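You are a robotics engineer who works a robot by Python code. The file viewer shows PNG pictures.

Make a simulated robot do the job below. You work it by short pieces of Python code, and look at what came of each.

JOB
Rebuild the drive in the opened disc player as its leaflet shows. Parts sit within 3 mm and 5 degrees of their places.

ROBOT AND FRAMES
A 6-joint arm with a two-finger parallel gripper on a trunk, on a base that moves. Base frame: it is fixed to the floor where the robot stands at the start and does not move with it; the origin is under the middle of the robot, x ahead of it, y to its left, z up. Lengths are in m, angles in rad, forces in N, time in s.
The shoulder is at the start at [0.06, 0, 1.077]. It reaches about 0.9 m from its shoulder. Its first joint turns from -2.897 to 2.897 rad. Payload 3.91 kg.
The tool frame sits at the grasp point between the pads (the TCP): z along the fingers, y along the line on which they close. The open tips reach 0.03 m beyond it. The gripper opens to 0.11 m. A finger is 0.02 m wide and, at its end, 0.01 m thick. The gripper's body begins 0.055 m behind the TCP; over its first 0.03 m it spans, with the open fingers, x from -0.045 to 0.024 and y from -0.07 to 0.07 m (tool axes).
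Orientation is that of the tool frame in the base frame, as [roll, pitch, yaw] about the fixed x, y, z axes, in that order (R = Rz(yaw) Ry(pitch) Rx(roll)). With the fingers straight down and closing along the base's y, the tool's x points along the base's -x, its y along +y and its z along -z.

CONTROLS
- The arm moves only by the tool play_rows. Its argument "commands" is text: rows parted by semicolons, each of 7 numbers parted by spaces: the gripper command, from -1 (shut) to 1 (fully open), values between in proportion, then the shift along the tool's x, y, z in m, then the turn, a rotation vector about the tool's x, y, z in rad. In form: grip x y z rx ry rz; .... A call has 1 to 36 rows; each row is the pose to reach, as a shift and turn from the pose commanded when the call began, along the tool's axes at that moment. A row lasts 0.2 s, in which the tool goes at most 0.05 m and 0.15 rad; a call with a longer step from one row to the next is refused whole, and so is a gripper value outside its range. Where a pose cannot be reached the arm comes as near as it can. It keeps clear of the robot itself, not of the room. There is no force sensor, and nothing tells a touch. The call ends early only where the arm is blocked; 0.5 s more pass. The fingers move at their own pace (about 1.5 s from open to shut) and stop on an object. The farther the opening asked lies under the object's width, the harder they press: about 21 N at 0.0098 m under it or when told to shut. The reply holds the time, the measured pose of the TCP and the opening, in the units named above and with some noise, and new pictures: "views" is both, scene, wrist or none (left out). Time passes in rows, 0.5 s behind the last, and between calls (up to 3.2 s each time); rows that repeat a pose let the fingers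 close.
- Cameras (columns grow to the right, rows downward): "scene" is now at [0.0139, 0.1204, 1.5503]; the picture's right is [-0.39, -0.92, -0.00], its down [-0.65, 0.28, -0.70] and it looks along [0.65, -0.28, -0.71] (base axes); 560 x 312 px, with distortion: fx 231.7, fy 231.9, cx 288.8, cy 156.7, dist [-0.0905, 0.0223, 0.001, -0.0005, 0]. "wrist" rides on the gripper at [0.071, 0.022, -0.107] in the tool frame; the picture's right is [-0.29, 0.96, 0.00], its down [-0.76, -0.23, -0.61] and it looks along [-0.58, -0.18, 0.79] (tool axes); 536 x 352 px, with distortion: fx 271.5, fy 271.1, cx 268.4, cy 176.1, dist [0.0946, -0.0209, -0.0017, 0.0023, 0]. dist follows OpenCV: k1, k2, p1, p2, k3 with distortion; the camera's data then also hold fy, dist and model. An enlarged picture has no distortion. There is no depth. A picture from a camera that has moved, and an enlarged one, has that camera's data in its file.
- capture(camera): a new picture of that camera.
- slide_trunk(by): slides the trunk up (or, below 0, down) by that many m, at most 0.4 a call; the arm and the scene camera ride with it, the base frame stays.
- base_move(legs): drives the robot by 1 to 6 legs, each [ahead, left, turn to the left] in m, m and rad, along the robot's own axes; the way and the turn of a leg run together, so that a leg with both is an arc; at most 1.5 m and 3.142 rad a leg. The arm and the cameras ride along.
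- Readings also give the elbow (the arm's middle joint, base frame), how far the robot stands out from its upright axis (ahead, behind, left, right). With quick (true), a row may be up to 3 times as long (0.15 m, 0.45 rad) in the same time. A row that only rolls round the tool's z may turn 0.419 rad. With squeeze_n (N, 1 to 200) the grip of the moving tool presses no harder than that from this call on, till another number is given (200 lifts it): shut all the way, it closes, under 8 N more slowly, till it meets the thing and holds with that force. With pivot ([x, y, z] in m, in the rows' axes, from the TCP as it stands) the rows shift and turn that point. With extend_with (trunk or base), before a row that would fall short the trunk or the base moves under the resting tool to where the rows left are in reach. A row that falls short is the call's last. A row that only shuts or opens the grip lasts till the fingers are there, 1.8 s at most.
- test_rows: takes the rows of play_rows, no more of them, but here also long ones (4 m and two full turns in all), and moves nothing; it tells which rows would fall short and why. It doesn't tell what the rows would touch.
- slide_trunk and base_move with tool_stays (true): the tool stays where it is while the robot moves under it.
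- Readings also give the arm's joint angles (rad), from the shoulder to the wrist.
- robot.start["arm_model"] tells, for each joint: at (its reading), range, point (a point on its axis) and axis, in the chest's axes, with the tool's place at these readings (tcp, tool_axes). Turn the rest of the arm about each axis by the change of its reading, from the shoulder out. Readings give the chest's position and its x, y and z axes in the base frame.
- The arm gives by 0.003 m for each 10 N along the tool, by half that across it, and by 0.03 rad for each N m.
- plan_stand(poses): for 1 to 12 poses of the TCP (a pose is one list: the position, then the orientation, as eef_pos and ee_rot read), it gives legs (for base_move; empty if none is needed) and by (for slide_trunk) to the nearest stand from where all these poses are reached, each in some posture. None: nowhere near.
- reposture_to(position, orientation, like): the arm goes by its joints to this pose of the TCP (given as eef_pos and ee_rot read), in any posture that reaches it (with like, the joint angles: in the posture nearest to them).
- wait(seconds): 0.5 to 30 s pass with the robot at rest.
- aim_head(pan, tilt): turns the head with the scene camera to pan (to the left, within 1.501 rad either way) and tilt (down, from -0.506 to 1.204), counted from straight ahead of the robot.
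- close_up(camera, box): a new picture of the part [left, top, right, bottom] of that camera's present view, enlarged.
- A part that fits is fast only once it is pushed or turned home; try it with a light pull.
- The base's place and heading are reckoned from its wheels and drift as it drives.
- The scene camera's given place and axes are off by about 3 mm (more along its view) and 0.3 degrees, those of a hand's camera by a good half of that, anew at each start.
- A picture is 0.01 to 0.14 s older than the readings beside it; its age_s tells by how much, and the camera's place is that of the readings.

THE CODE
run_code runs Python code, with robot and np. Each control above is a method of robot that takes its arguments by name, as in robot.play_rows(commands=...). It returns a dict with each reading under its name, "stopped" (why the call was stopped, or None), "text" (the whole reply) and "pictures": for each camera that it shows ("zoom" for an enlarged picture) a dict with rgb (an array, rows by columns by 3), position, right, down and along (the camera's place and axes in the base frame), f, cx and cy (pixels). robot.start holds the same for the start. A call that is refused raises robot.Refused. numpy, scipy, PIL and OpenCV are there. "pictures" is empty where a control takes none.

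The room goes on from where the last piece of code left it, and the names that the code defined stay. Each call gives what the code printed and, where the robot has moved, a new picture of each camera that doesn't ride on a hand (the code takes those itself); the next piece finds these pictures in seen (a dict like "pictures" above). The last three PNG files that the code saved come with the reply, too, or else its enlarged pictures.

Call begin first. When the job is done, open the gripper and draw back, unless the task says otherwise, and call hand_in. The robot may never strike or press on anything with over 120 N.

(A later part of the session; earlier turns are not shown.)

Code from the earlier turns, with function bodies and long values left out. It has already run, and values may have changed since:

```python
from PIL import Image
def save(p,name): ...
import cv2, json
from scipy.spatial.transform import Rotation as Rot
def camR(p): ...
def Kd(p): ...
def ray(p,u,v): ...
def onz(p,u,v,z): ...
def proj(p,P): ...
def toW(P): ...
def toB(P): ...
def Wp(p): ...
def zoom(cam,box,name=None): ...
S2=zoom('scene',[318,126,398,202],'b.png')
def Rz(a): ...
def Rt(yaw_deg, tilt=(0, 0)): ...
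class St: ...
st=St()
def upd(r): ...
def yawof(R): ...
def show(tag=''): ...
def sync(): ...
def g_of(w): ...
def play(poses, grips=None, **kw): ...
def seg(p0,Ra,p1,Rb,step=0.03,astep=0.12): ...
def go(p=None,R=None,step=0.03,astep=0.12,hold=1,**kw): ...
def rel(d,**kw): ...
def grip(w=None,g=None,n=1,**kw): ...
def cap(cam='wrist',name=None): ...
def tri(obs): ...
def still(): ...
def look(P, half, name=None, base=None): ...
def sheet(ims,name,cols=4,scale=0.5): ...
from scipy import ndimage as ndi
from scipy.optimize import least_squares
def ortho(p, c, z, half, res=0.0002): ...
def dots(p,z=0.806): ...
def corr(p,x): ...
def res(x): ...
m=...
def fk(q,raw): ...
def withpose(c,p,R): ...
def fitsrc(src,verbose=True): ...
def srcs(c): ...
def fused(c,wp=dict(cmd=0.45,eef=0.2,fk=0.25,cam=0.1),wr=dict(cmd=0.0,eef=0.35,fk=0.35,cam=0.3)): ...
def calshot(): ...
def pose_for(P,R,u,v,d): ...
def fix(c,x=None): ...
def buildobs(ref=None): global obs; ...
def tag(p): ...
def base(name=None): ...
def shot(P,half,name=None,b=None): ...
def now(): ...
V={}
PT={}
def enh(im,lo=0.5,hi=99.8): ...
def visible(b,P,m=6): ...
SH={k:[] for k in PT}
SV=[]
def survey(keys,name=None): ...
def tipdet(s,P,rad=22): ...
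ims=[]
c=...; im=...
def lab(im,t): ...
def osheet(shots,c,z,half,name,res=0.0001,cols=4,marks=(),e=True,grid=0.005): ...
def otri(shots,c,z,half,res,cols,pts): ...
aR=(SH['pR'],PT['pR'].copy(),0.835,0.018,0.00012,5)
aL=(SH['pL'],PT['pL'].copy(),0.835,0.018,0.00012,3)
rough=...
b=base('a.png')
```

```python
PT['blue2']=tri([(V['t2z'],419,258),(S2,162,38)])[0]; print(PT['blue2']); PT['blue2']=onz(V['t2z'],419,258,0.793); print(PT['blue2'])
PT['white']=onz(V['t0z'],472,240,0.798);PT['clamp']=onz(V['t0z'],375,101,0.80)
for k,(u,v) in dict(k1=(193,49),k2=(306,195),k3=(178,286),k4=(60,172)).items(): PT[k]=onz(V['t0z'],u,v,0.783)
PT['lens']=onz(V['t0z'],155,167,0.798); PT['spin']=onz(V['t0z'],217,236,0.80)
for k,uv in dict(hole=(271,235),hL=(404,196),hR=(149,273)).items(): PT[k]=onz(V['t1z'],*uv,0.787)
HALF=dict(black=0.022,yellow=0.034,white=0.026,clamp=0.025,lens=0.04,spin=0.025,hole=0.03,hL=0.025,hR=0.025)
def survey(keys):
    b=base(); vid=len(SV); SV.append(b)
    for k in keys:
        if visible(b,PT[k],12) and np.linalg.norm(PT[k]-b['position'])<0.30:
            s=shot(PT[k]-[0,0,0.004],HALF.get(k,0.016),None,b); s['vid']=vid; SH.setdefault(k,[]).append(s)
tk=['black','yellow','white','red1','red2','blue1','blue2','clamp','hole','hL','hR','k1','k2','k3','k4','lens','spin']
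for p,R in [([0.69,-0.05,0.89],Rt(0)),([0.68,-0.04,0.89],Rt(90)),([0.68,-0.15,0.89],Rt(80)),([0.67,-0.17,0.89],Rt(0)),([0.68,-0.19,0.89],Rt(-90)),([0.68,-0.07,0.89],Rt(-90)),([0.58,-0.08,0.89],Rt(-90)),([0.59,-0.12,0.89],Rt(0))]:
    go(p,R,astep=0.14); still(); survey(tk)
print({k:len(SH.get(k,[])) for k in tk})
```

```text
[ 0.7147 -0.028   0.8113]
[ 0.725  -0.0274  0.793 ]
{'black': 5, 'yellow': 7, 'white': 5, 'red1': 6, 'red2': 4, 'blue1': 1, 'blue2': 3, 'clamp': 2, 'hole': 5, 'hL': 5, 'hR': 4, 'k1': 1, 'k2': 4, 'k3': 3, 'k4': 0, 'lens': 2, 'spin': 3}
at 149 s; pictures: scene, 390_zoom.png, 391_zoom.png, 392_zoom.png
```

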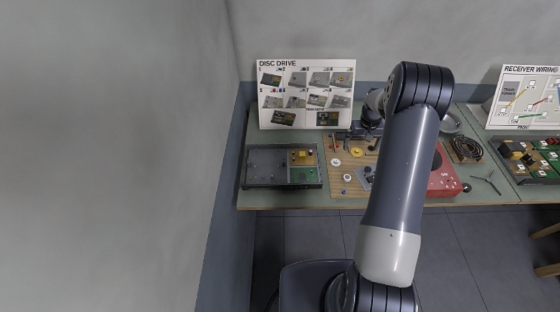

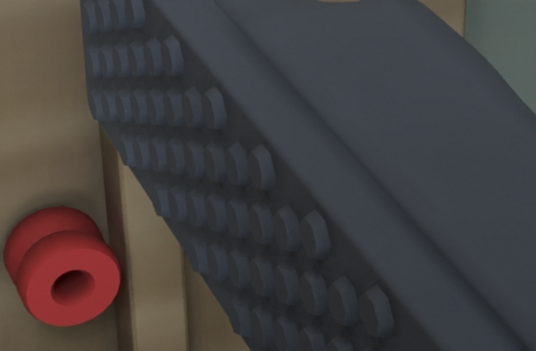

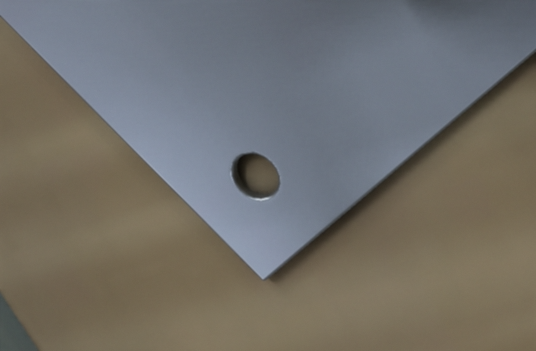

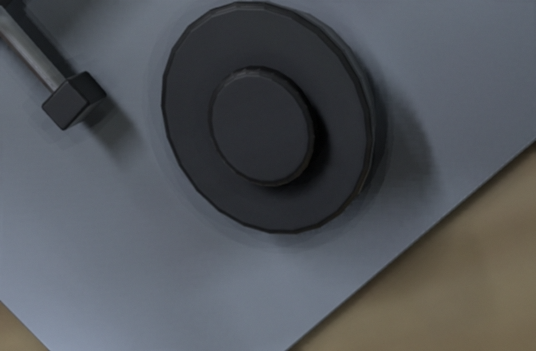

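```python
for p,R in [([0.56,-0.04,0.89],Rt(80)),([0.52,-0.13,0.90],Rt(90)),([0.46,-0.05,0.89],Rt(90)),([0.48,-0.10,0.90],Rt(150)),([0.46,-0.12,0.90],Rt(30)),([0.45,-0.05,0.89],Rt(0)),([0.45,-0.08,0.89],Rt(-90)),([0.51,-0.18,0.90],Rt(-90)),([0.52,-0.16,0.91],Rt(0))]:
    go(p,R,astep=0.14); still(); survey(tk)
print({k:len(SH.get(k,[])) for k in tk})
sheet([s['rgb'] for s in SH['black']],'a.png',3,0.8)
sheet([s['rgb'] for s in SH['white']],'b.png',3,0.8)
sheet([s['rgb'] for s in SH['yellow']],'c.png',3,0.8)
```

```text
{'black': 7, 'yellow': 9, 'white': 10, 'red1': 7, 'red2': 5, 'blue1': 7, 'blue2': 4, 'clamp': 8, 'hole': 6, 'hL': 6, 'hR': 4, 'k1': 7, 'k2': 10, 'k3': 6, 'k4': 3, 'lens': 7, 'spin': 9}
at 174 s; pictures: scene, a.png, b.png, c.png
```

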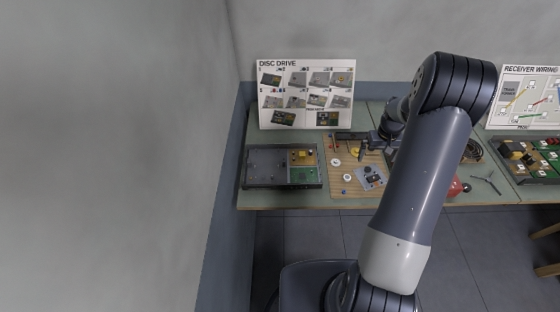

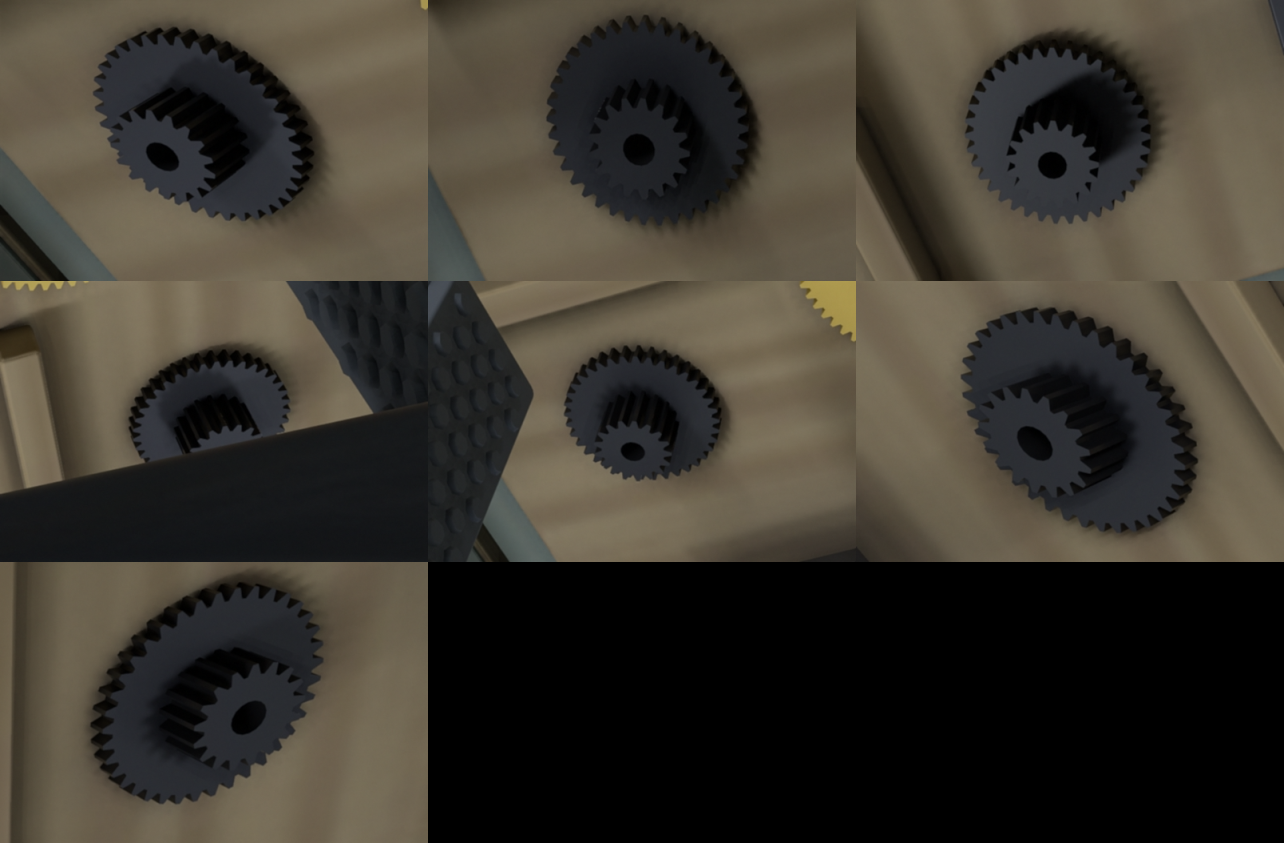

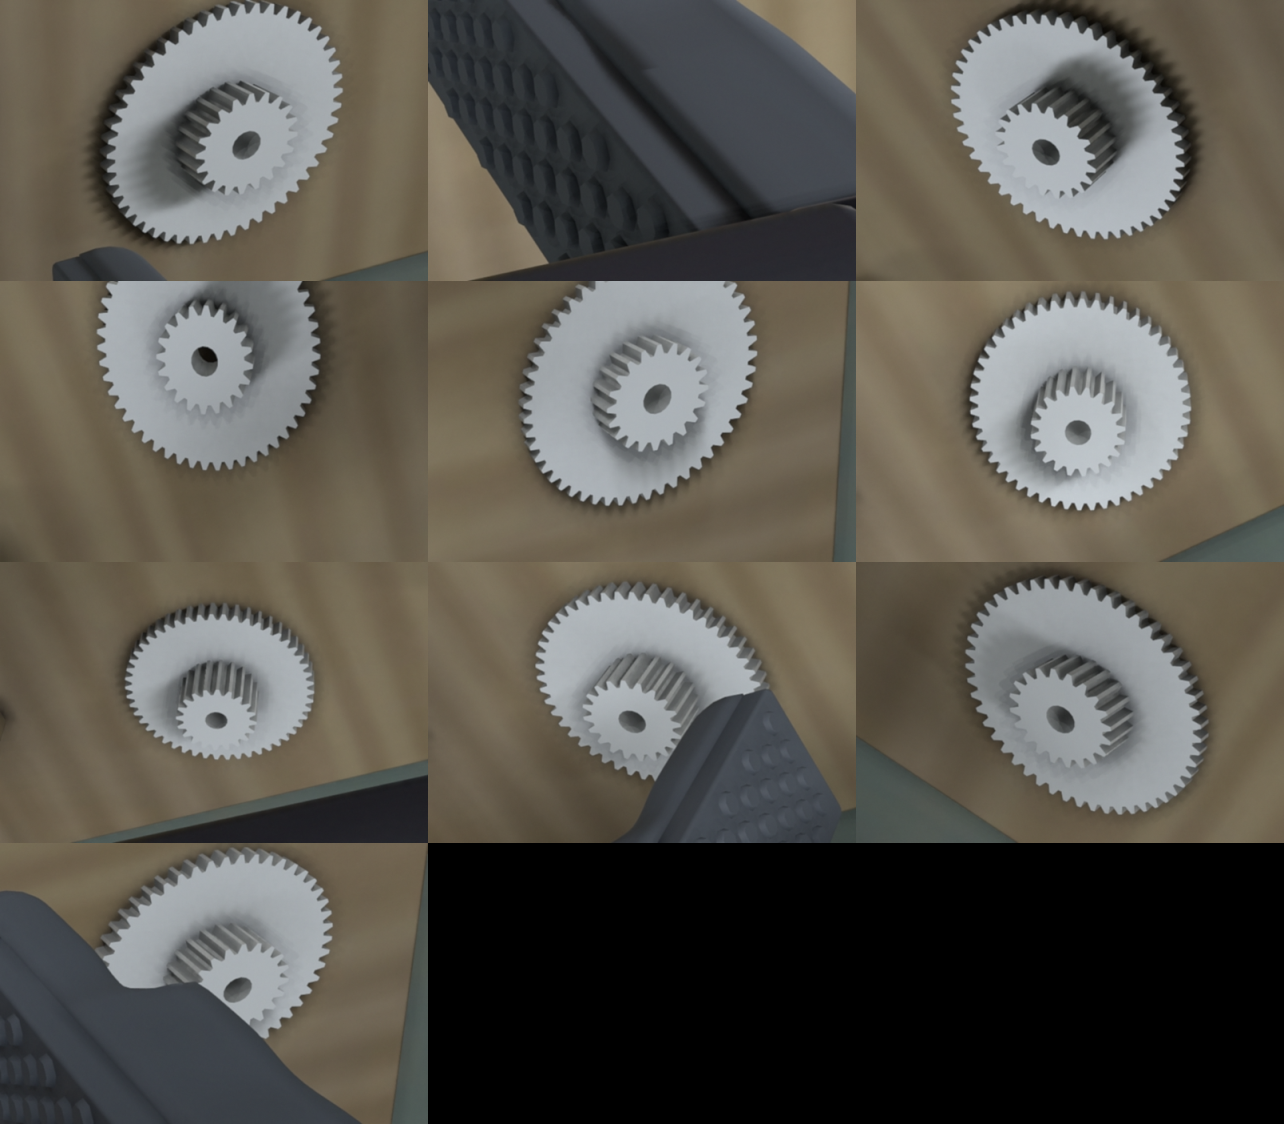

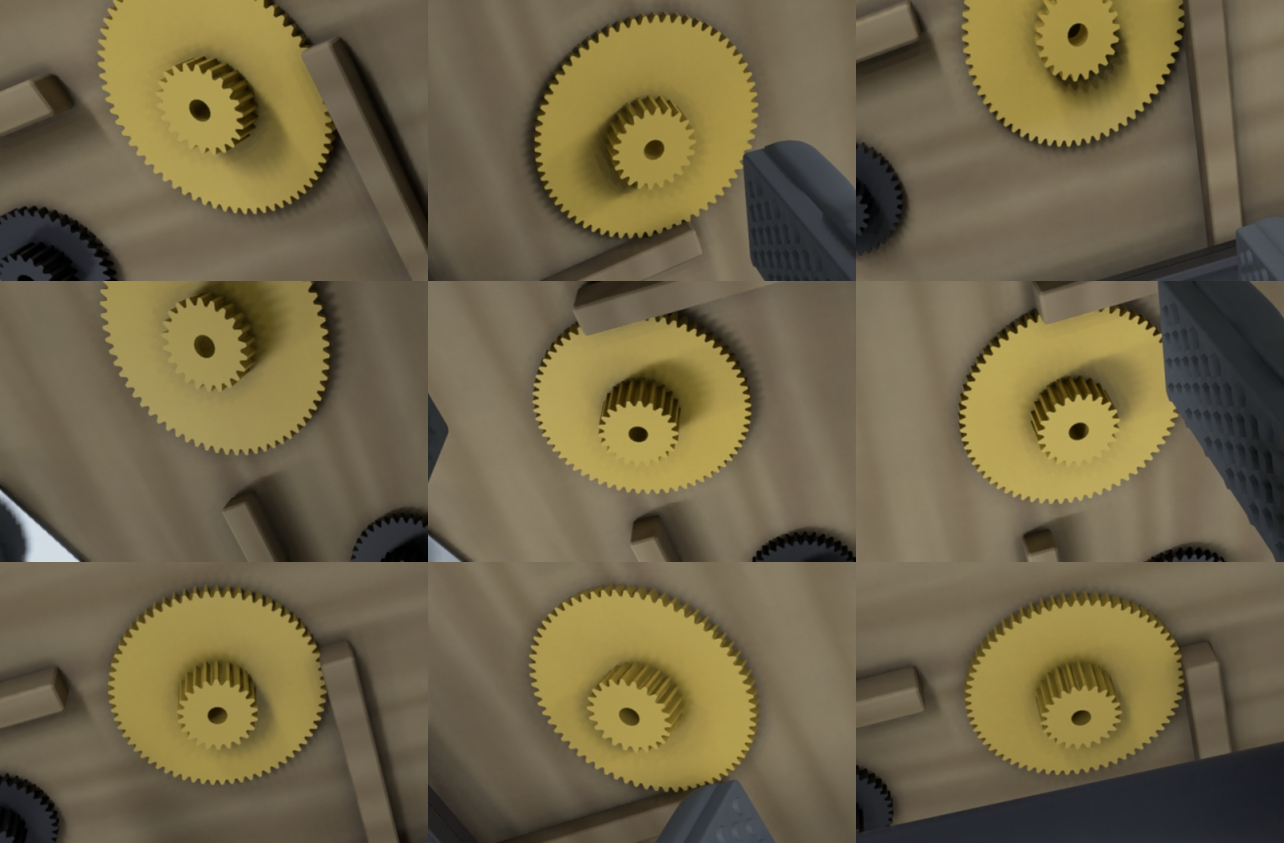

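```python
def circ(s,c,r,search=0.003,dr=0.25,res=0.00008,sign=0,arc=None,rs=None):
    half=r*(1+dr)+search+0.001
    im,f=ortho(s,c,c[2],half,res); valid=ndi.binary_erosion(im.sum(2)>0,iterations=6)
    g=np.sqrt(im.astype(float)); g=np.stack([ndi.gaussian_filter(g[...,k],1.5) for k in range(3)],-1)
    gy,gx=np.gradient(g,axis=(0,1)); gx*=valid[...,None]; gy*=valid[...,None]
    n=im.shape[0]; c0=(n-1)/2
    A=np.linspace(0,2*np.pi,72,endpoint=False)
    if arc is not None: A=np.radians(np.concatenate([np.arange(a,b,3.) for a,b in arc]))
    # angle measured in W: 0=+X (up), 90=+Y (left)
    dx=-np.sin(A); dy=-np.cos(A)
    def resp(x,y):
        xi=np.clip(np.round(x).astype(int),0,n-1); yi=np.clip(np.round(y).astype(int),0,n-1)
        v=gx[yi,xi]*dx[:,None]+gy[yi,xi]*dy[:,None]
        return np.linalg.norm(v,axis=-1) if sign==0 else np.clip(sign*v.mean(-1),0,None)
    S=np.arange(-search/res,search/res+1,2); best=(-1,)
    X,Y=np.meshgrid(S,S)
    for rr in (rs or [r*(1-dr/2),r*(1-dr/4),r,r*(1+dr/4),r*(1+dr/2)]):
        sc=np.sqrt(resp(c0+X[...,None]+rr/res*dx,c0+Y[...,None]+rr/res*dy)).mean(-1)
        i=np.unravel_index(sc.argmax(),sc.shape)
        if sc[i]>best[0]: best=(sc[i],c0+X[i],c0+Y[i],rr/res)
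    _,x,y,R=best
    for it in range(3):
        T=R+np.arange(-5,5.01,0.25)[:,None]
        xs=x+T*dx; ys=y+T*dy
        v=np.stack([ndi.map_coordinates(gx[...,k],[ys,xs],order=1)*dx+ndi.map_coordinates(gy[...,k],[ys,xs],order=1)*dy for k in range(3)],-1)
        v=np.linalg.norm(v,axis=-1) if sign==0 else np.clip(sign*v.mean(-1),0,None)
        j=v.argmax(0); k=np.arange(len(A)); ex,ey,w=xs[j,k],ys[j,k],np.sqrt(np.minimum(v[j,k],np.median(v[j,k]))+1e-9); w=w/w.max()
        so=least_squares(lambda q:w*(np.hypot(ex-q[0],ey-q[1])-q[2]),[x,y,R],loss='cauchy',f_scale=0.7); x,y,R=so.x
    e=np.abs(np.hypot(ex-x,ey-y)-R)
    return f(x,y),R*res,float((e<1.2).mean())
def locate(k,r,shots=None,c=None,search=0.004,minq=0.6,verbose=True,**kw):
    shots=SH[k] if shots is None else shots; c=PT[k].copy() if c is None else np.array(c,float)
    for it in range(2):
        F=[circ(s,c,r,search if it==0 else 0.0012,**kw) for s in shots]
        good=[i for i,f in enumerate(F) if f[2]>minq]
        while True:
            X,e=tri([(shots[i],*proj(shots[i],F[i][0])[0]) for i in good])
            if e.max()<0.9 or len(good)<=2: break
            good.pop(int(e.argmax()))
        c=X; r=float(np.median([F[i][1] for i in good]))
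    if verbose: print(k,X,'r %.2f'%(r*1000),'views',good,'err',e.round(2))
    return X,r
PT['black']=np.array([0.654,-0.199,0.795])
for k,r in dict(black=0.0023,white=0.0023,yellow=0.0023,red1=0.0026,red2=0.0026,blue1=0.0026,blue2=0.0026,k1=0.003,k2=0.003,k3=0.003,k4=0.003,hL=0.003,hR=0.003).items():
    try: PT[k],rr=locate(k,r,search=0.006)
    except Exception as e: print(k,'fail',e)
for k,r in dict(clamp=0.010,spin=0.0062,hole=0.0125).items():
    try: PT[k],rr=locate(k,r,search=0.006,res=0.00012)
    except Exception as e: print(k,'fail',e)
sheet([s['rgb'] for s in SH['blue1'][:4]+SH['blue2']+SH['red1'][:4]],'a.png',4,0.7)
sheet([s['rgb'] for s in SH['clamp']],'b.png',4,0.7)
sheet([enh(s['rgb']) for s in SH['hL']+SH['hR']+SH['hole']],'c.png',4,0.7)
```

```text
black [ 0.6524 -0.1987  0.8005] r 2.34 views [0, 1, 2, 4, 5, 6] err [0.46 0.55 0.24 0.26 0.36 0.17]
white [ 0.5753 -0.0347  0.8004] r 2.32 views [0, 2, 3, 4, 5, 6, 7, 8, 9] err [0.81 0.41 0.27 0.32 0.41 0.47 0.3  0.29 0.25]
yellow [ 0.63   -0.131   0.8004] r 2.25 views [0, 1, 2, 3, 4, 5, 6, 7, 8] err [0.57 0.54 0.4  0.18 0.39 0.26 0.3  0.43 0.22]
red1 [ 0.6627 -0.0529  0.799 ] r 3.00 views [2, 3, 5, 6] err [0.26 0.15 0.34 0.31]
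red2 fail Singular matrix
blue1 [ 0.4368 -0.0479  0.7985] r 2.95 views [0, 1, 3, 4, 6] err [0.31 0.38 0.6  0.22 0.16]
blue2 [ 0.7217 -0.0276  0.7993] r 3.01 views [0, 2, 3] err [0.29 0.3  0.1 ]
k1 [ 0.4555 -0.138   0.7884] r 2.94 views [1, 2, 3, 4, 5, 6] err [0.26 0.65 0.2  0.29 0.26 0.11]
k2 [ 0.5326 -0.1102  0.7883] r 2.92 views [0, 1, 2, 3, 4, 5, 6, 7, 9] err [0.38 0.16 0.1  0.21 0.41 0.08 0.16 0.27 0.34]
k3 [ 0.5631 -0.195   0.7883] r 2.92 views [0, 1, 2, 4, 5] err [0.23 0.18 0.25 0.1  0.19]
k4 [ 0.4858 -0.2225  0.7885] r 2.91 views [0, 1, 2] err [0.13 0.14 0.26]
hL [ 0.7103 -0.0597  0.8002] r 2.91 views [0, 1, 2, 4, 5] err [0.29 0.5  0.24 0.64 0.24]
hR [ 0.7137 -0.1957  0.8007] r 2.91 views [0, 1, 2, 3] err [0.34 0.43 0.47 0.45]
clamp [ 0.4957 -0.0675  0.8031] r 9.96 views [0, 1, 2, 3, 4, 5, 6, 7] err [0.05 0.15 0.37 0.02 0.56 0.14 0.32 0.23]
spin [ 0.5346 -0.1571  0.8043] r 6.60 views [0, 1, 2, 7, 8] err [0.54 0.32 0.37 0.07 0.34]
hole [ 0.7125 -0.1279  0.7998] r 12.20 views [0, 3, 4, 5] err [0.53 0.23 0.13 0.32]
at 174 s; pictures: a.png, b.png, c.png
```

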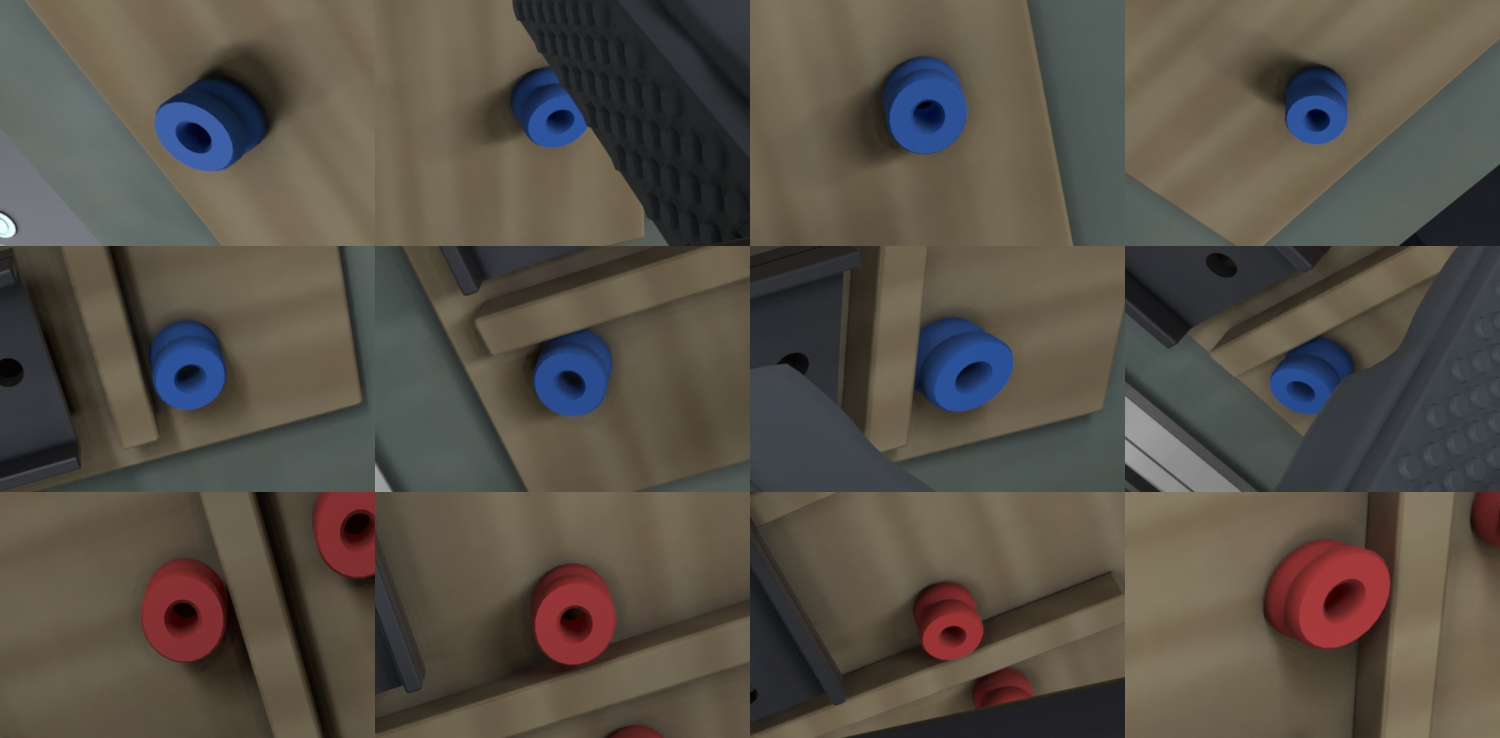

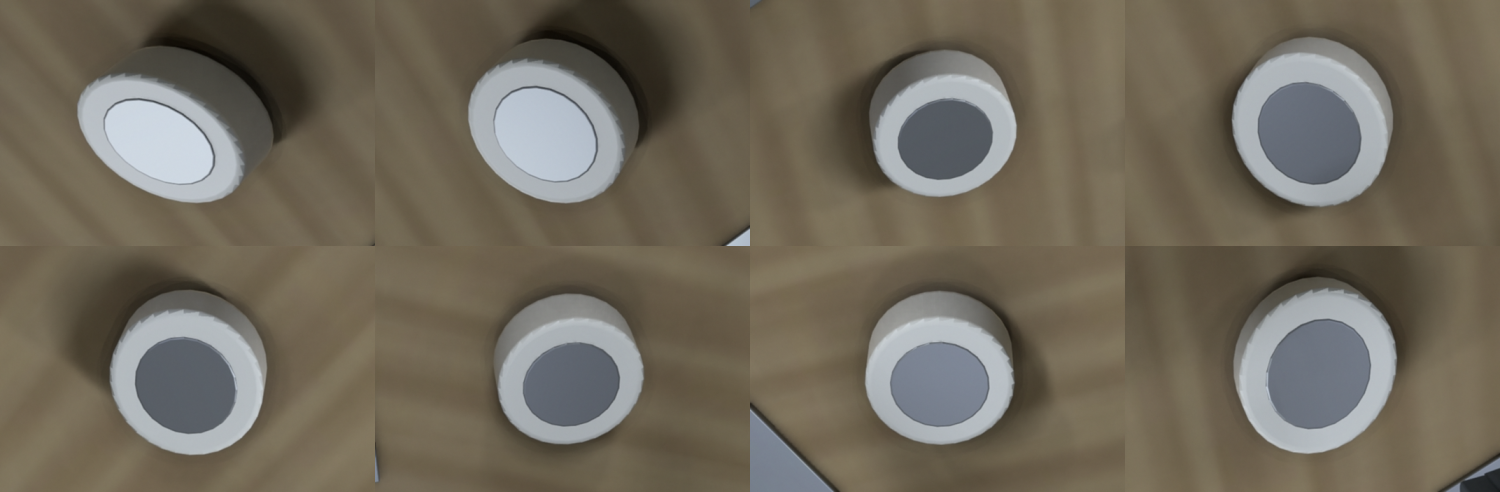

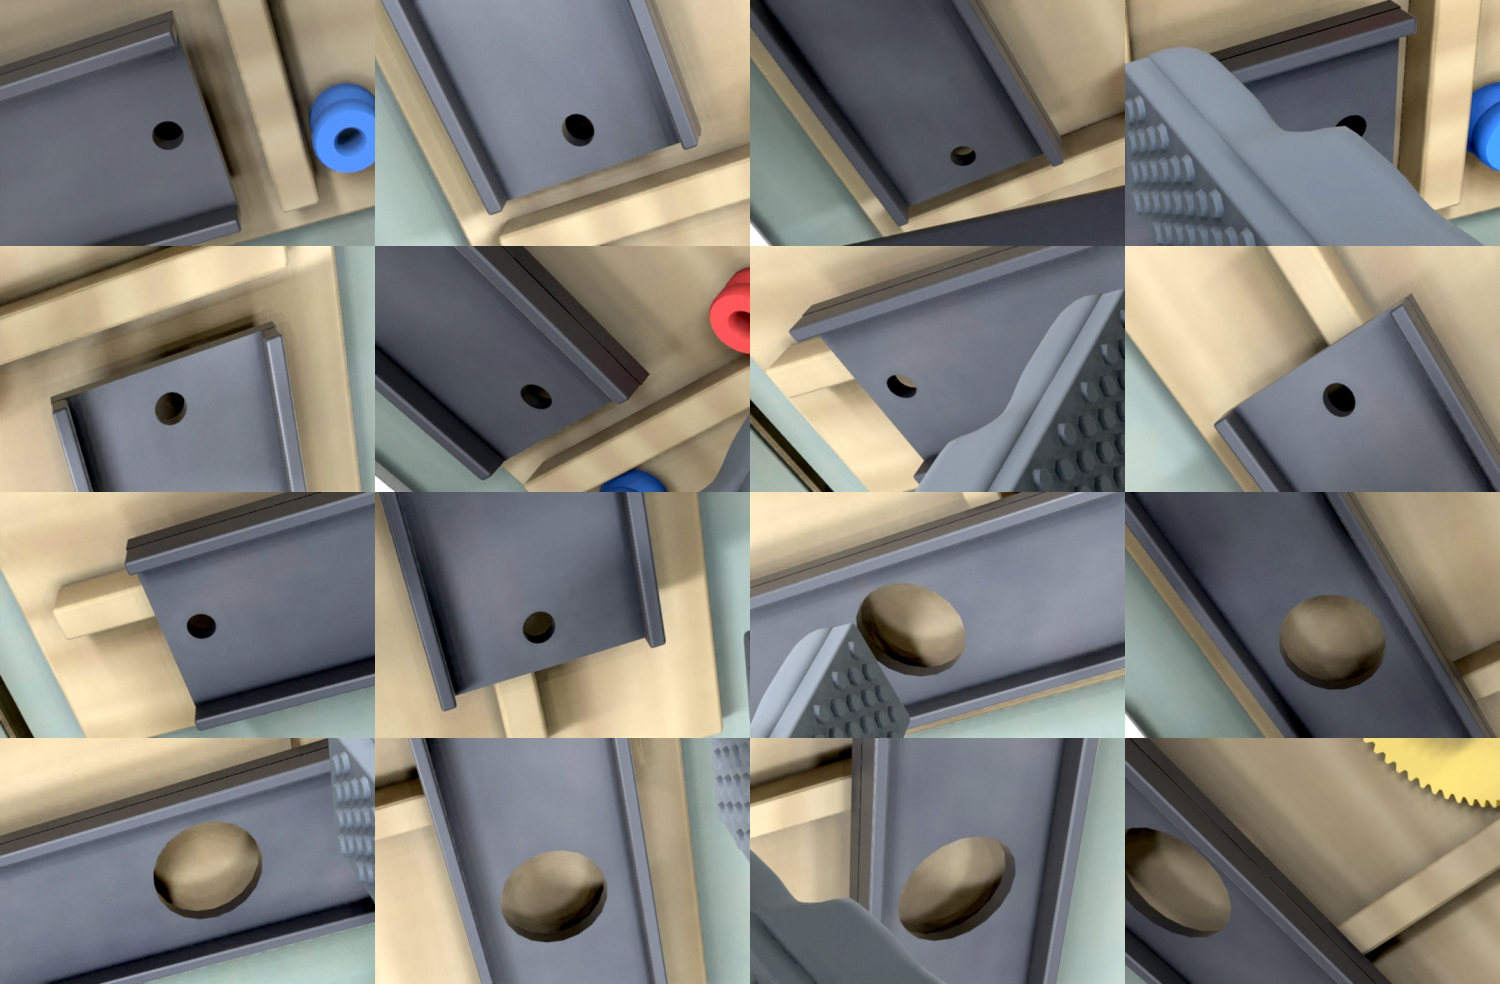

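```python
PT['red2']=np.array([0.658,-0.0225,0.799]); PT['red2'],_=locate('red2',0.003,search=0.006)
def gridimg(im,c,half,res,step=0.01):
    hx,hy=(half,half) if np.isscalar(half) else half; im=np.ascontiguousarray(im)
    for X in np.arange(np.ceil((c[0]-hx)/step)*step,c[0]+hx,step):
        y=int((c[0]+hx-X)/res); cv2.line(im,(0,y),(8,y),(255,255,0),1); cv2.putText(im,'%d'%round(X*1000),(10,y+4),0,0.35,(255,255,0),1)
    for Y in np.arange(np.ceil((c[1]-hy)/step)*step,c[1]+hy,step):
        x=int((c[1]+hy-Y)/res); cv2.line(im,(x,0),(x,8),(255,255,0),1); cv2.putText(im,'%d'%round(Y*1000),(x-14,20),0,0.33,(255,255,0),1)
    return im
c=[0.675,-0.115,0]; im,_=ortho(V['t1z'],c,0.797,(0.075,0.12),0.0002); im2,_=ortho(fix(V['t2']['orig']),c,0.797,(0.075,0.12),0.0002); m=im.sum(2)==0; im[m]=im2[m]
Image.fromarray(gridimg(im,c,(0.075,0.12),0.0002)).save('a.png')
def radial(s,c,z,r0,r1):
    res=0.00008; im,f=ortho(s,c,z,r1+0.001,res); n=im.shape[0]
    return cv2.warpPolar(im,(int(r1/res),720),((n-1)/2,(n-1)/2),r1/res,cv2.INTER_CUBIC)[:,int(r0/res):]
ims=[]
for k,i in (('black',1),('white',5),('yellow',6)):
    for z in (0.7905,0.8005):
        im,_=ortho(SH[k][i],PT[k],z,0.03,0.00012); im=enh(im).copy()
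        for r_ in range(5,30,5): cv2.circle(im,(250,250),int(r_/0.12),(255,0,0),1)
        ims.append(im)
Image.fromarray(np.vstack([np.hstack(ims[0::2]),np.hstack(ims[1::2])])).save('b.png')
osheet(SH['pin'],PT['pin'],0.8017,0.012,'c.png',res=0.00008,marks=[(PT['pin'],0.005)])
```

```text
Traceback (most recent call last):
  File "code31", line 2, in <module>
    PT['red2']=np.array([0.658,-0.0225,0.799]); PT['red2'],_=locate('red2',0.003,search=0.006)
                                                             ~~~~~~^^^^^^^^^^^^^^^^^^^^^^^^^^^
  File "code30", line 38, in locate
    X,e=tri([(shots[i],*proj(shots[i],F[i][0])[0]) for i in good])
        ~~~^^^^^^^^^^^^^^^^^^^^^^^^^^^^^^^^^^^^^^^^^^^^^^^^^^^^^^^
  File "code10", line 9, in tri
    X=np.linalg.solve(A,b); return X,np.array([np.linalg.norm(M@(X-o)) for M,o in L])*1000
numpy.linalg.LinAlgError: Singular matrix
at 174 s; pictures: none, as the robot has not moved
```

```python
PT['red2']=onz(V['t2z'],398,70,0.7988); print(PT['red2'])
for s in SH['red2']+[V['t2z'],V['t1z']]: print(circ(s,PT['red2'],0.003,0.003))
def gridimg(im,c,half,res,step=0.01):
    hx,hy=(half,half) if np.isscalar(half) else half; im=np.ascontiguousarray(im)
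    for X in np.arange(np.ceil((c[0]-hx)/step)*step,c[0]+hx,step):
        y=int((c[0]+hx-X)/res); cv2.line(im,(0,y),(8,y),(255,255,0),1); cv2.putText(im,'%d'%round(X*1000),(10,y+4),0,0.35,(255,255,0),1)
    for Y in np.arange(np.ceil((c[1]-hy)/step)*step,c[1]+hy,step):
        x=int((c[1]+hy-Y)/res); cv2.line(im,(x,0),(x,8),(255,255,0),1); cv2.putText(im,'%d'%round(Y*1000),(x-14,20),0,0.33,(255,255,0),1)
    return im
c=[0.675,-0.115,0]; im,_=ortho(V['t1z'],c,0.797,(0.075,0.12),0.0002); im2,_=ortho(V['t2'],c,0.797,(0.075,0.12),0.0002); m=im.sum(2)==0; im[m]=im2[m]
Image.fromarray(gridimg(im,c,(0.075,0.12),0.0002)).save('a.png')
ims=[]
for k,i in (('black',1),('white',5),('yellow',6)):
    for z in (0.7905,0.8005):
        im,_=ortho(SH[k][i],PT[k],z,0.03,0.00012); im=enh(im).copy()
        for r_ in range(5,30,5): cv2.circle(im,(250,250),int(r_/0.12),(255,0,0),1)
        ims.append(im)
Image.fromarray(np.vstack([np.hstack(ims[0::2]),np.hstack(ims[1::2])])).save('b.png')
osheet(SH['pin'],PT['pin'],0.8017,0.012,'c.png',res=0.00008,marks=[(PT['pin'],0.005)])
```

```text
[ 0.6576 -0.0224  0.7988]
(array([ 0.6581, -0.0231,  0.7988]), np.float64(0.0025420581688067193), 0.4305555555555556)
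(array([ 0.6577, -0.0229,  0.7988]), np.float64(0.002753538568672168), 0.5972222222222222)
(array([ 0.6592, -0.0224,  0.7988]), np.float64(0.002791781026316541), 0.5694444444444444)
(array([ 0.6582, -0.0226,  0.7988]), np.float64(0.00248938086334538), 0.4027777777777778)
(array([ 0.656 , -0.0196,  0.7988]), np.float64(0.0034570463660800106), 0.4027777777777778)
(array([ 0.6582, -0.0227,  0.7988]), np.float64(0.002870540119156824), 0.7083333333333334)
(array([ 0.6587, -0.0228,  0.7988]), np.float64(0.0027964892705844057), 0.625)
at 174 s; pictures: a.png, b.png, c.png
```

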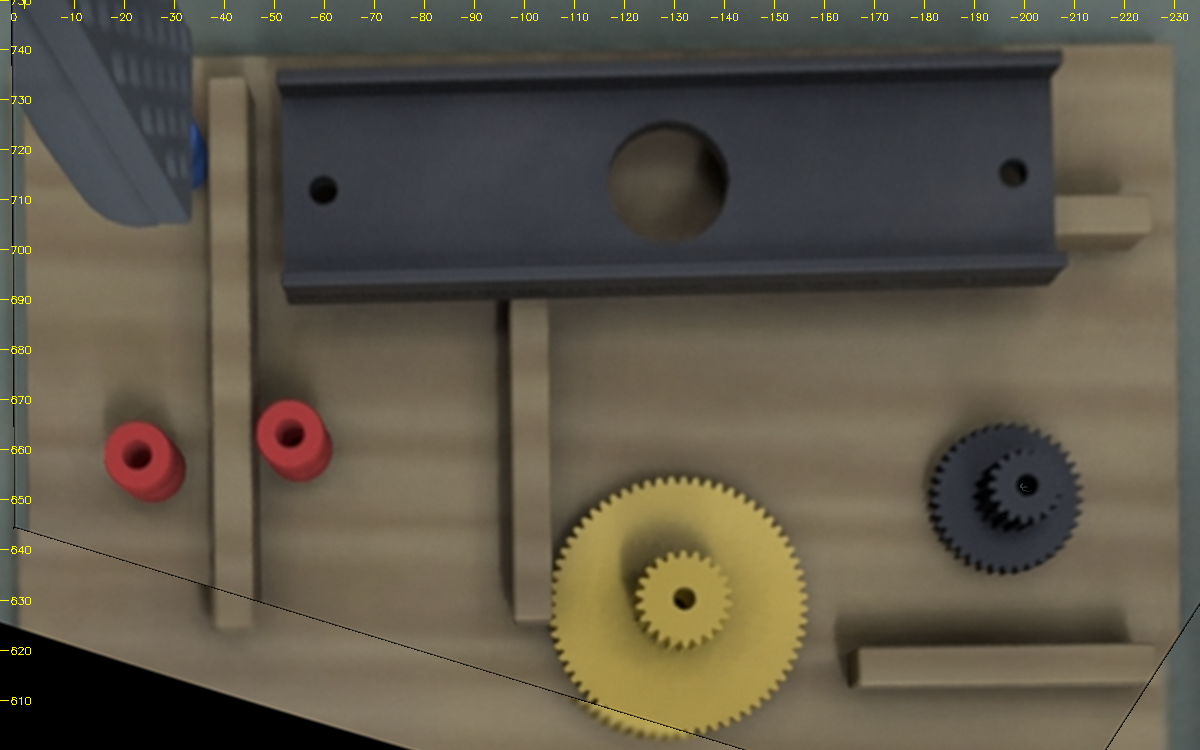

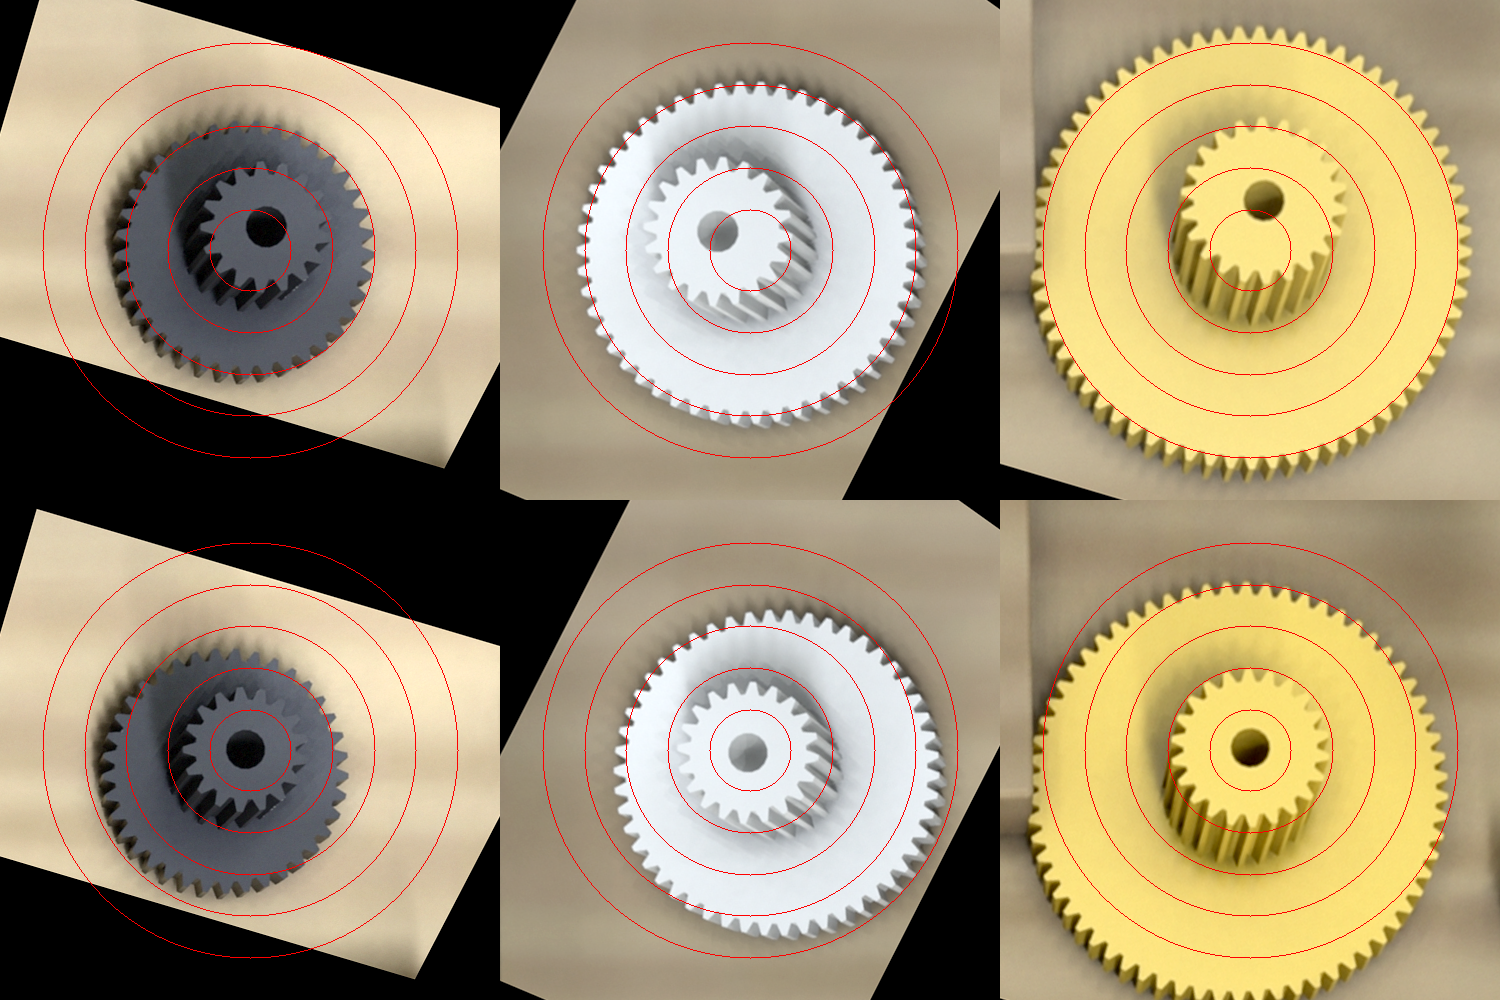

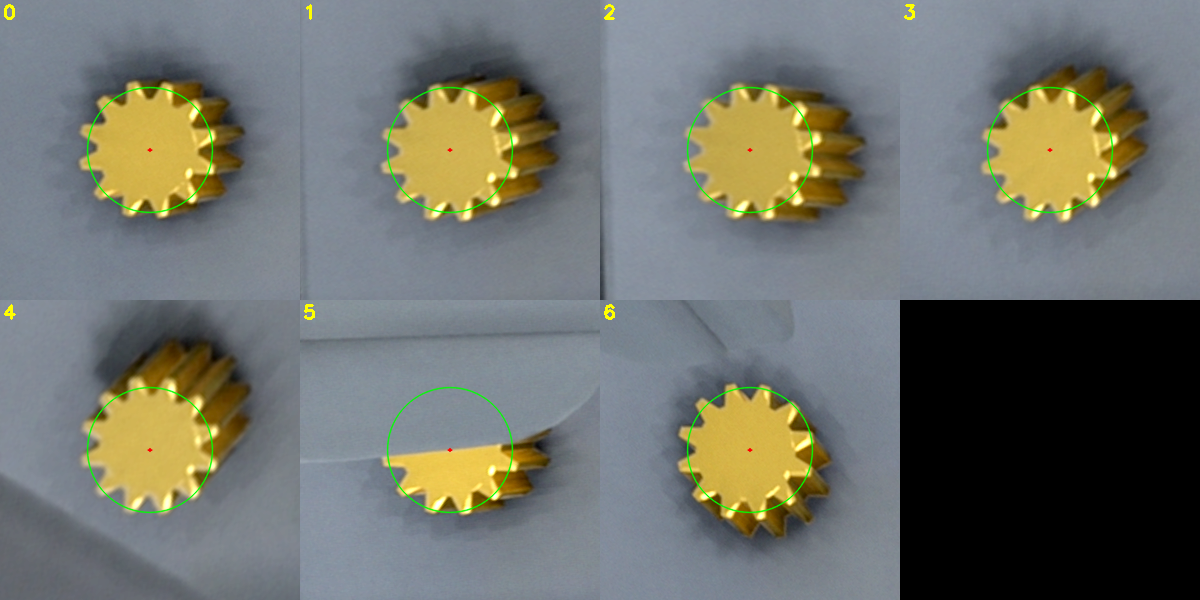

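```python
PT['red2']=np.array([0.6580,-0.0227,0.7988])
go([0.45,0.0,0.97],Rt(45)); go([0.36,0.18,0.97],Rt(90)); still()
FG={}
b=base('a.png'); V['wall']=b
for w in (0.08,0.05,0.014):
    grip(w,n=2); still(); print(w,st.w)
    FG[w]=fix(tag(zoom('wrist',[170,50,400,200])))
sheet([enh(FG[w]['rgb']) for w in FG],'b.png',3,1.0)
sc=cap('scene'); u,v=proj(sc,st.cp+[0,0,0.08])[0]; print(u,v)
zoom('scene',[u-90,v-55,u+90,v+55],'c.png')
```

```text
0.08 0.0799
0.05 0.0501
0.014 0.0139
278.35419517583875 170.11342219173383
at 183 s; pictures: scene, a.png, b.png, c.png
```

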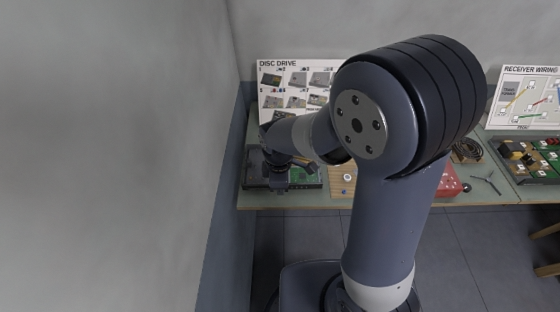

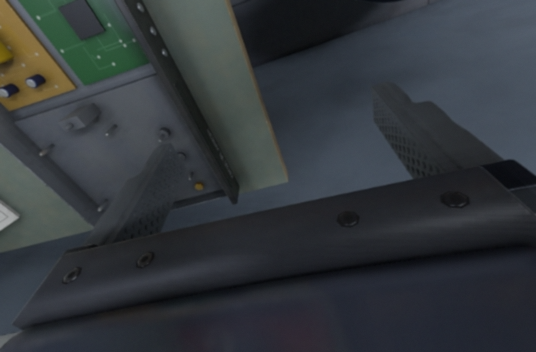

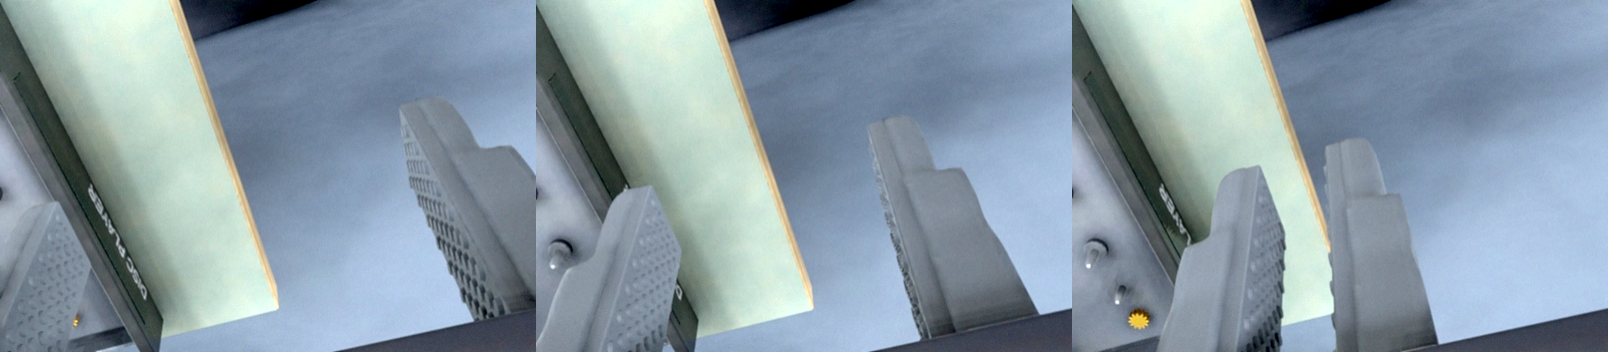

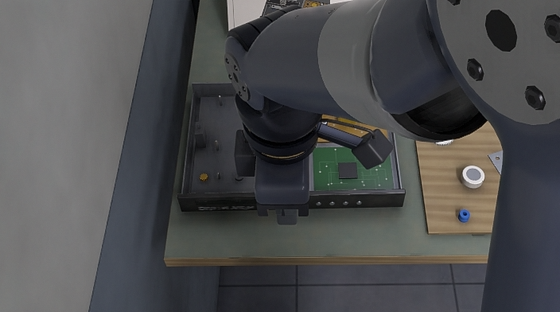

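```python
for uv in [(253,67),(330,40),(430,3)]: print('wall foot',onz(V['wall'],*uv,0.0))
print('table corner',onz(V['wall'],288,181,0.7785))
def toolcam(s):
    p,R=fused(s); q=dict(s); q['position']=R.T@(s['position']-p)
    for k in('right','down','along'): q[k]=R.T@s[k]
    return q
def onplane(p,u,v,ax,val):
    r=ray(p,u,v); o=p['position']; return o+r*(val-o[ax])/r[ax]
t5=toolcam(FG[0.05]); t1=toolcam(FG[0.014]); t8=toolcam(FG[0.08])
print('near corner',onplane(t5,115,186,1,-0.025)*1000,onplane(t1,186,166,1,-0.007)*1000,onplane(t8,54,201,1,-0.04)*1000)
print('far corner',onplane(t5,147,247,1,-0.025)*1000,onplane(t1,213,228,1,-0.007)*1000,onplane(t8,90,262,1,-0.04)*1000)
for n,uv in dict(tipin=(333,124),tipout=(378,118),stepin=(397,168),stepout=(428,168),mid=(447,218),low=(502,315)).items(): print(n,onplane(t5,*uv,0,0.01)*1000)
for n,uv in dict(tipin=(256,144),tipout=(298,142),stepin=(313,193),stepout=(328,193),mid=(340,240),low=(366,343)).items(): print(n,onplane(t1,*uv,0,0.01)*1000)
s=fix(tag(zoom('wrist',[230,90,330,160],'a.png')))
```

```text
wall foot [0.4839 0.3841 0.    ]
wall foot [0.1945 0.3803 0.    ]
wall foot [-0.1236  0.3755  0.    ]
table corner [0.3805 0.3446 0.7785]
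near corner [ 10.1095 -25.      27.0772] [11.183  -7.     24.8695] [ 10.96   -40.      26.2154]
far corner [ -9.5247 -25.      29.8877] [-8.3585 -7.     28.8757] [ -8.5955 -40.      28.1107]
tipin [10.     26.5942 28.1343]
tipout [10.     35.9419 24.9455]
stepin [10.     35.3465  1.8   ]
stepout [10.     40.3378 -1.0709]
mid [ 10.      39.3215 -18.046 ]
low [ 10.      39.9573 -42.6279]
tipin [10.      9.055  28.8433]
tipout [10.     18.3715 23.9883]
stepin [10.     19.3695  0.6405]
stepout [10.     22.0686 -0.775 ]
mid [ 10.      22.1885 -16.8932]
low [ 10.      22.3403 -42.4246]
at 183 s; pictures: a.png
```

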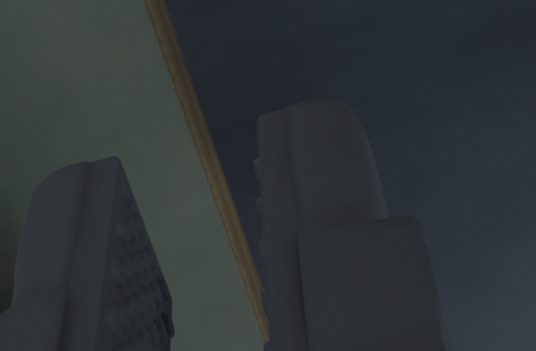

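```python
go([0.42,0.25,0.95],Rt(90)); print(st.r['stands out'],st.p)
go([0.49,0.27,0.92],Rt(90)); print(st.r['stands out'],st.p)
go([0.55,0.0,0.97],Rt(45)); go([0.56,-0.20,0.99],Rt(0)); still(); bA=base('a.png')
go([0.55,-0.20,0.99],Rt(-90),astep=0.14); still(); bB=base('b.png')
```

```text
[0.48, 0.296, 0.307, 0.296] [0.4195 0.2492 0.9506]
[0.55, 0.296, 0.325, 0.296] [0.4904 0.2698 0.9193]
at 195 s; pictures: scene, a.png, b.png
```

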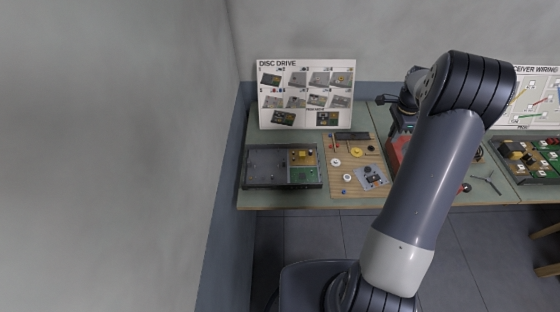

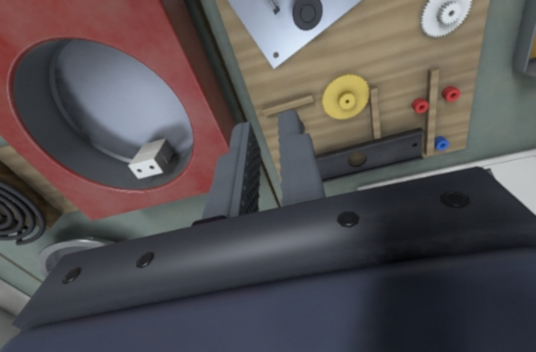

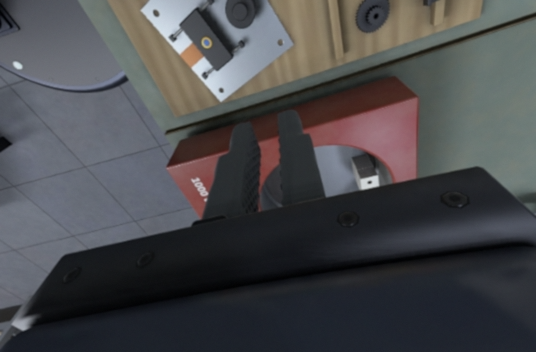

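```python
B0=onz(bB,394,76,0.7785); print(B0,onplane(bB,418,96,1,B0[1]),onplane(bB,166,168,1,B0[1]))
ZT=0.7865
def settle(p,R,n=2,tol=0.0004,verbose=True):
    # go to the pose, look at fused estimate
    go(p,R,hold=2); still(); pf,Rf=now()
    if verbose: print('fused-target mm',((pf-p)*1000).round(2),'rot deg',np.degrees(Rot.from_matrix(Rf@R.T).as_rotvec()).round(2))
    return pf,Rf
grip(0.026)
go([0.62,-0.19,0.92],Rt(-90)); P=PT['black']
settle(np.array([P[0],P[1],0.85]),Rt(-90))
b=base('a.png'); s=shot(P+[0,0,0.005],0.028,None,b); Image.fromarray(enh(s['rgb'])).save('b.png')
print(circ(s,P,0.0023),P)
```

```text
[ 0.6754 -0.2686  0.7785] [ 0.6766 -0.2686  0.8387] [ 0.4089 -0.2686  0.8483]
fused-target mm [-0.64 -0.77  0.12] rot deg [-0.08  0.11 -0.11]
(array([ 0.6528, -0.1981,  0.8005]), np.float64(0.002375118132760879), 0.5694444444444444) [ 0.6524 -0.1987  0.8005]
at 198 s; pictures: scene, a.png, b.png
```

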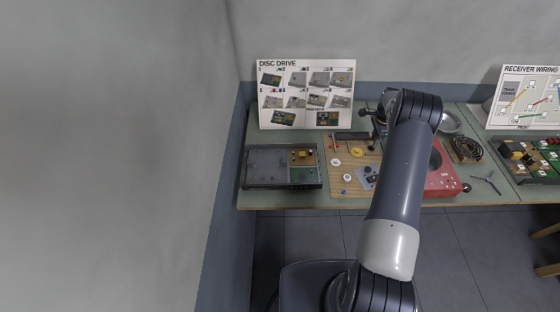

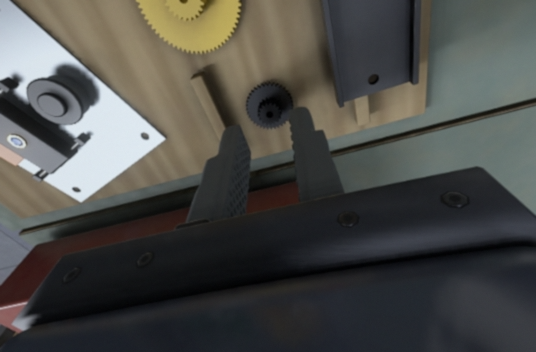

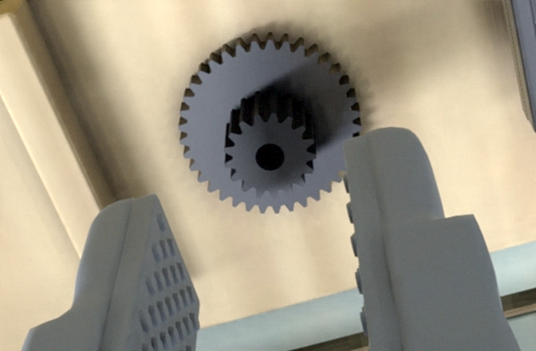

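```python
def intool(P,r,half=0.02,name=None,b=None,**kw):
    b=b or base(); s=shot(P,half,None,b); c,rr,q=circ(s,np.array(P,float),r,**kw); p,R=fused(s)
    t=R.T@(c-p)
    if name:
        im=enh(s['rgb']).copy(); A=np.linspace(0,6.283,40); 
        for u,v in proj(s,c+rr*np.c_[np.cos(A),np.sin(A),0*A]): cv2.circle(im,(int(round(u)),int(round(v))),1,(255,0,0),-1)
        Image.fromarray(im).save(name)
    print('circle',c,'r %.2f q %.2f'%(rr*1000,q),'in tool mm',(t*1000).round(2)); return c,t,s
go([P[0]+0.0003,P[1]+0.0005,0.8225],step=0.01,hold=2); still(); show()
c,t,s=intool(P,0.00235,name='a.png')
```

```text
t 200.0 p [ 0.6522 -0.2008  0.8233] yaw -90.05 z-axis [-0.0016 -0.001  -1.    ] w 0.0259 | cmd-p [ 0.4777  2.5889 -0.8   ] stopped None
circle [ 0.6526 -0.1986  0.8005] r 2.38 q 0.76 in tool mm [ 0.69  0.48 22.3 ]
at 200 s; pictures: scene, a.png
```

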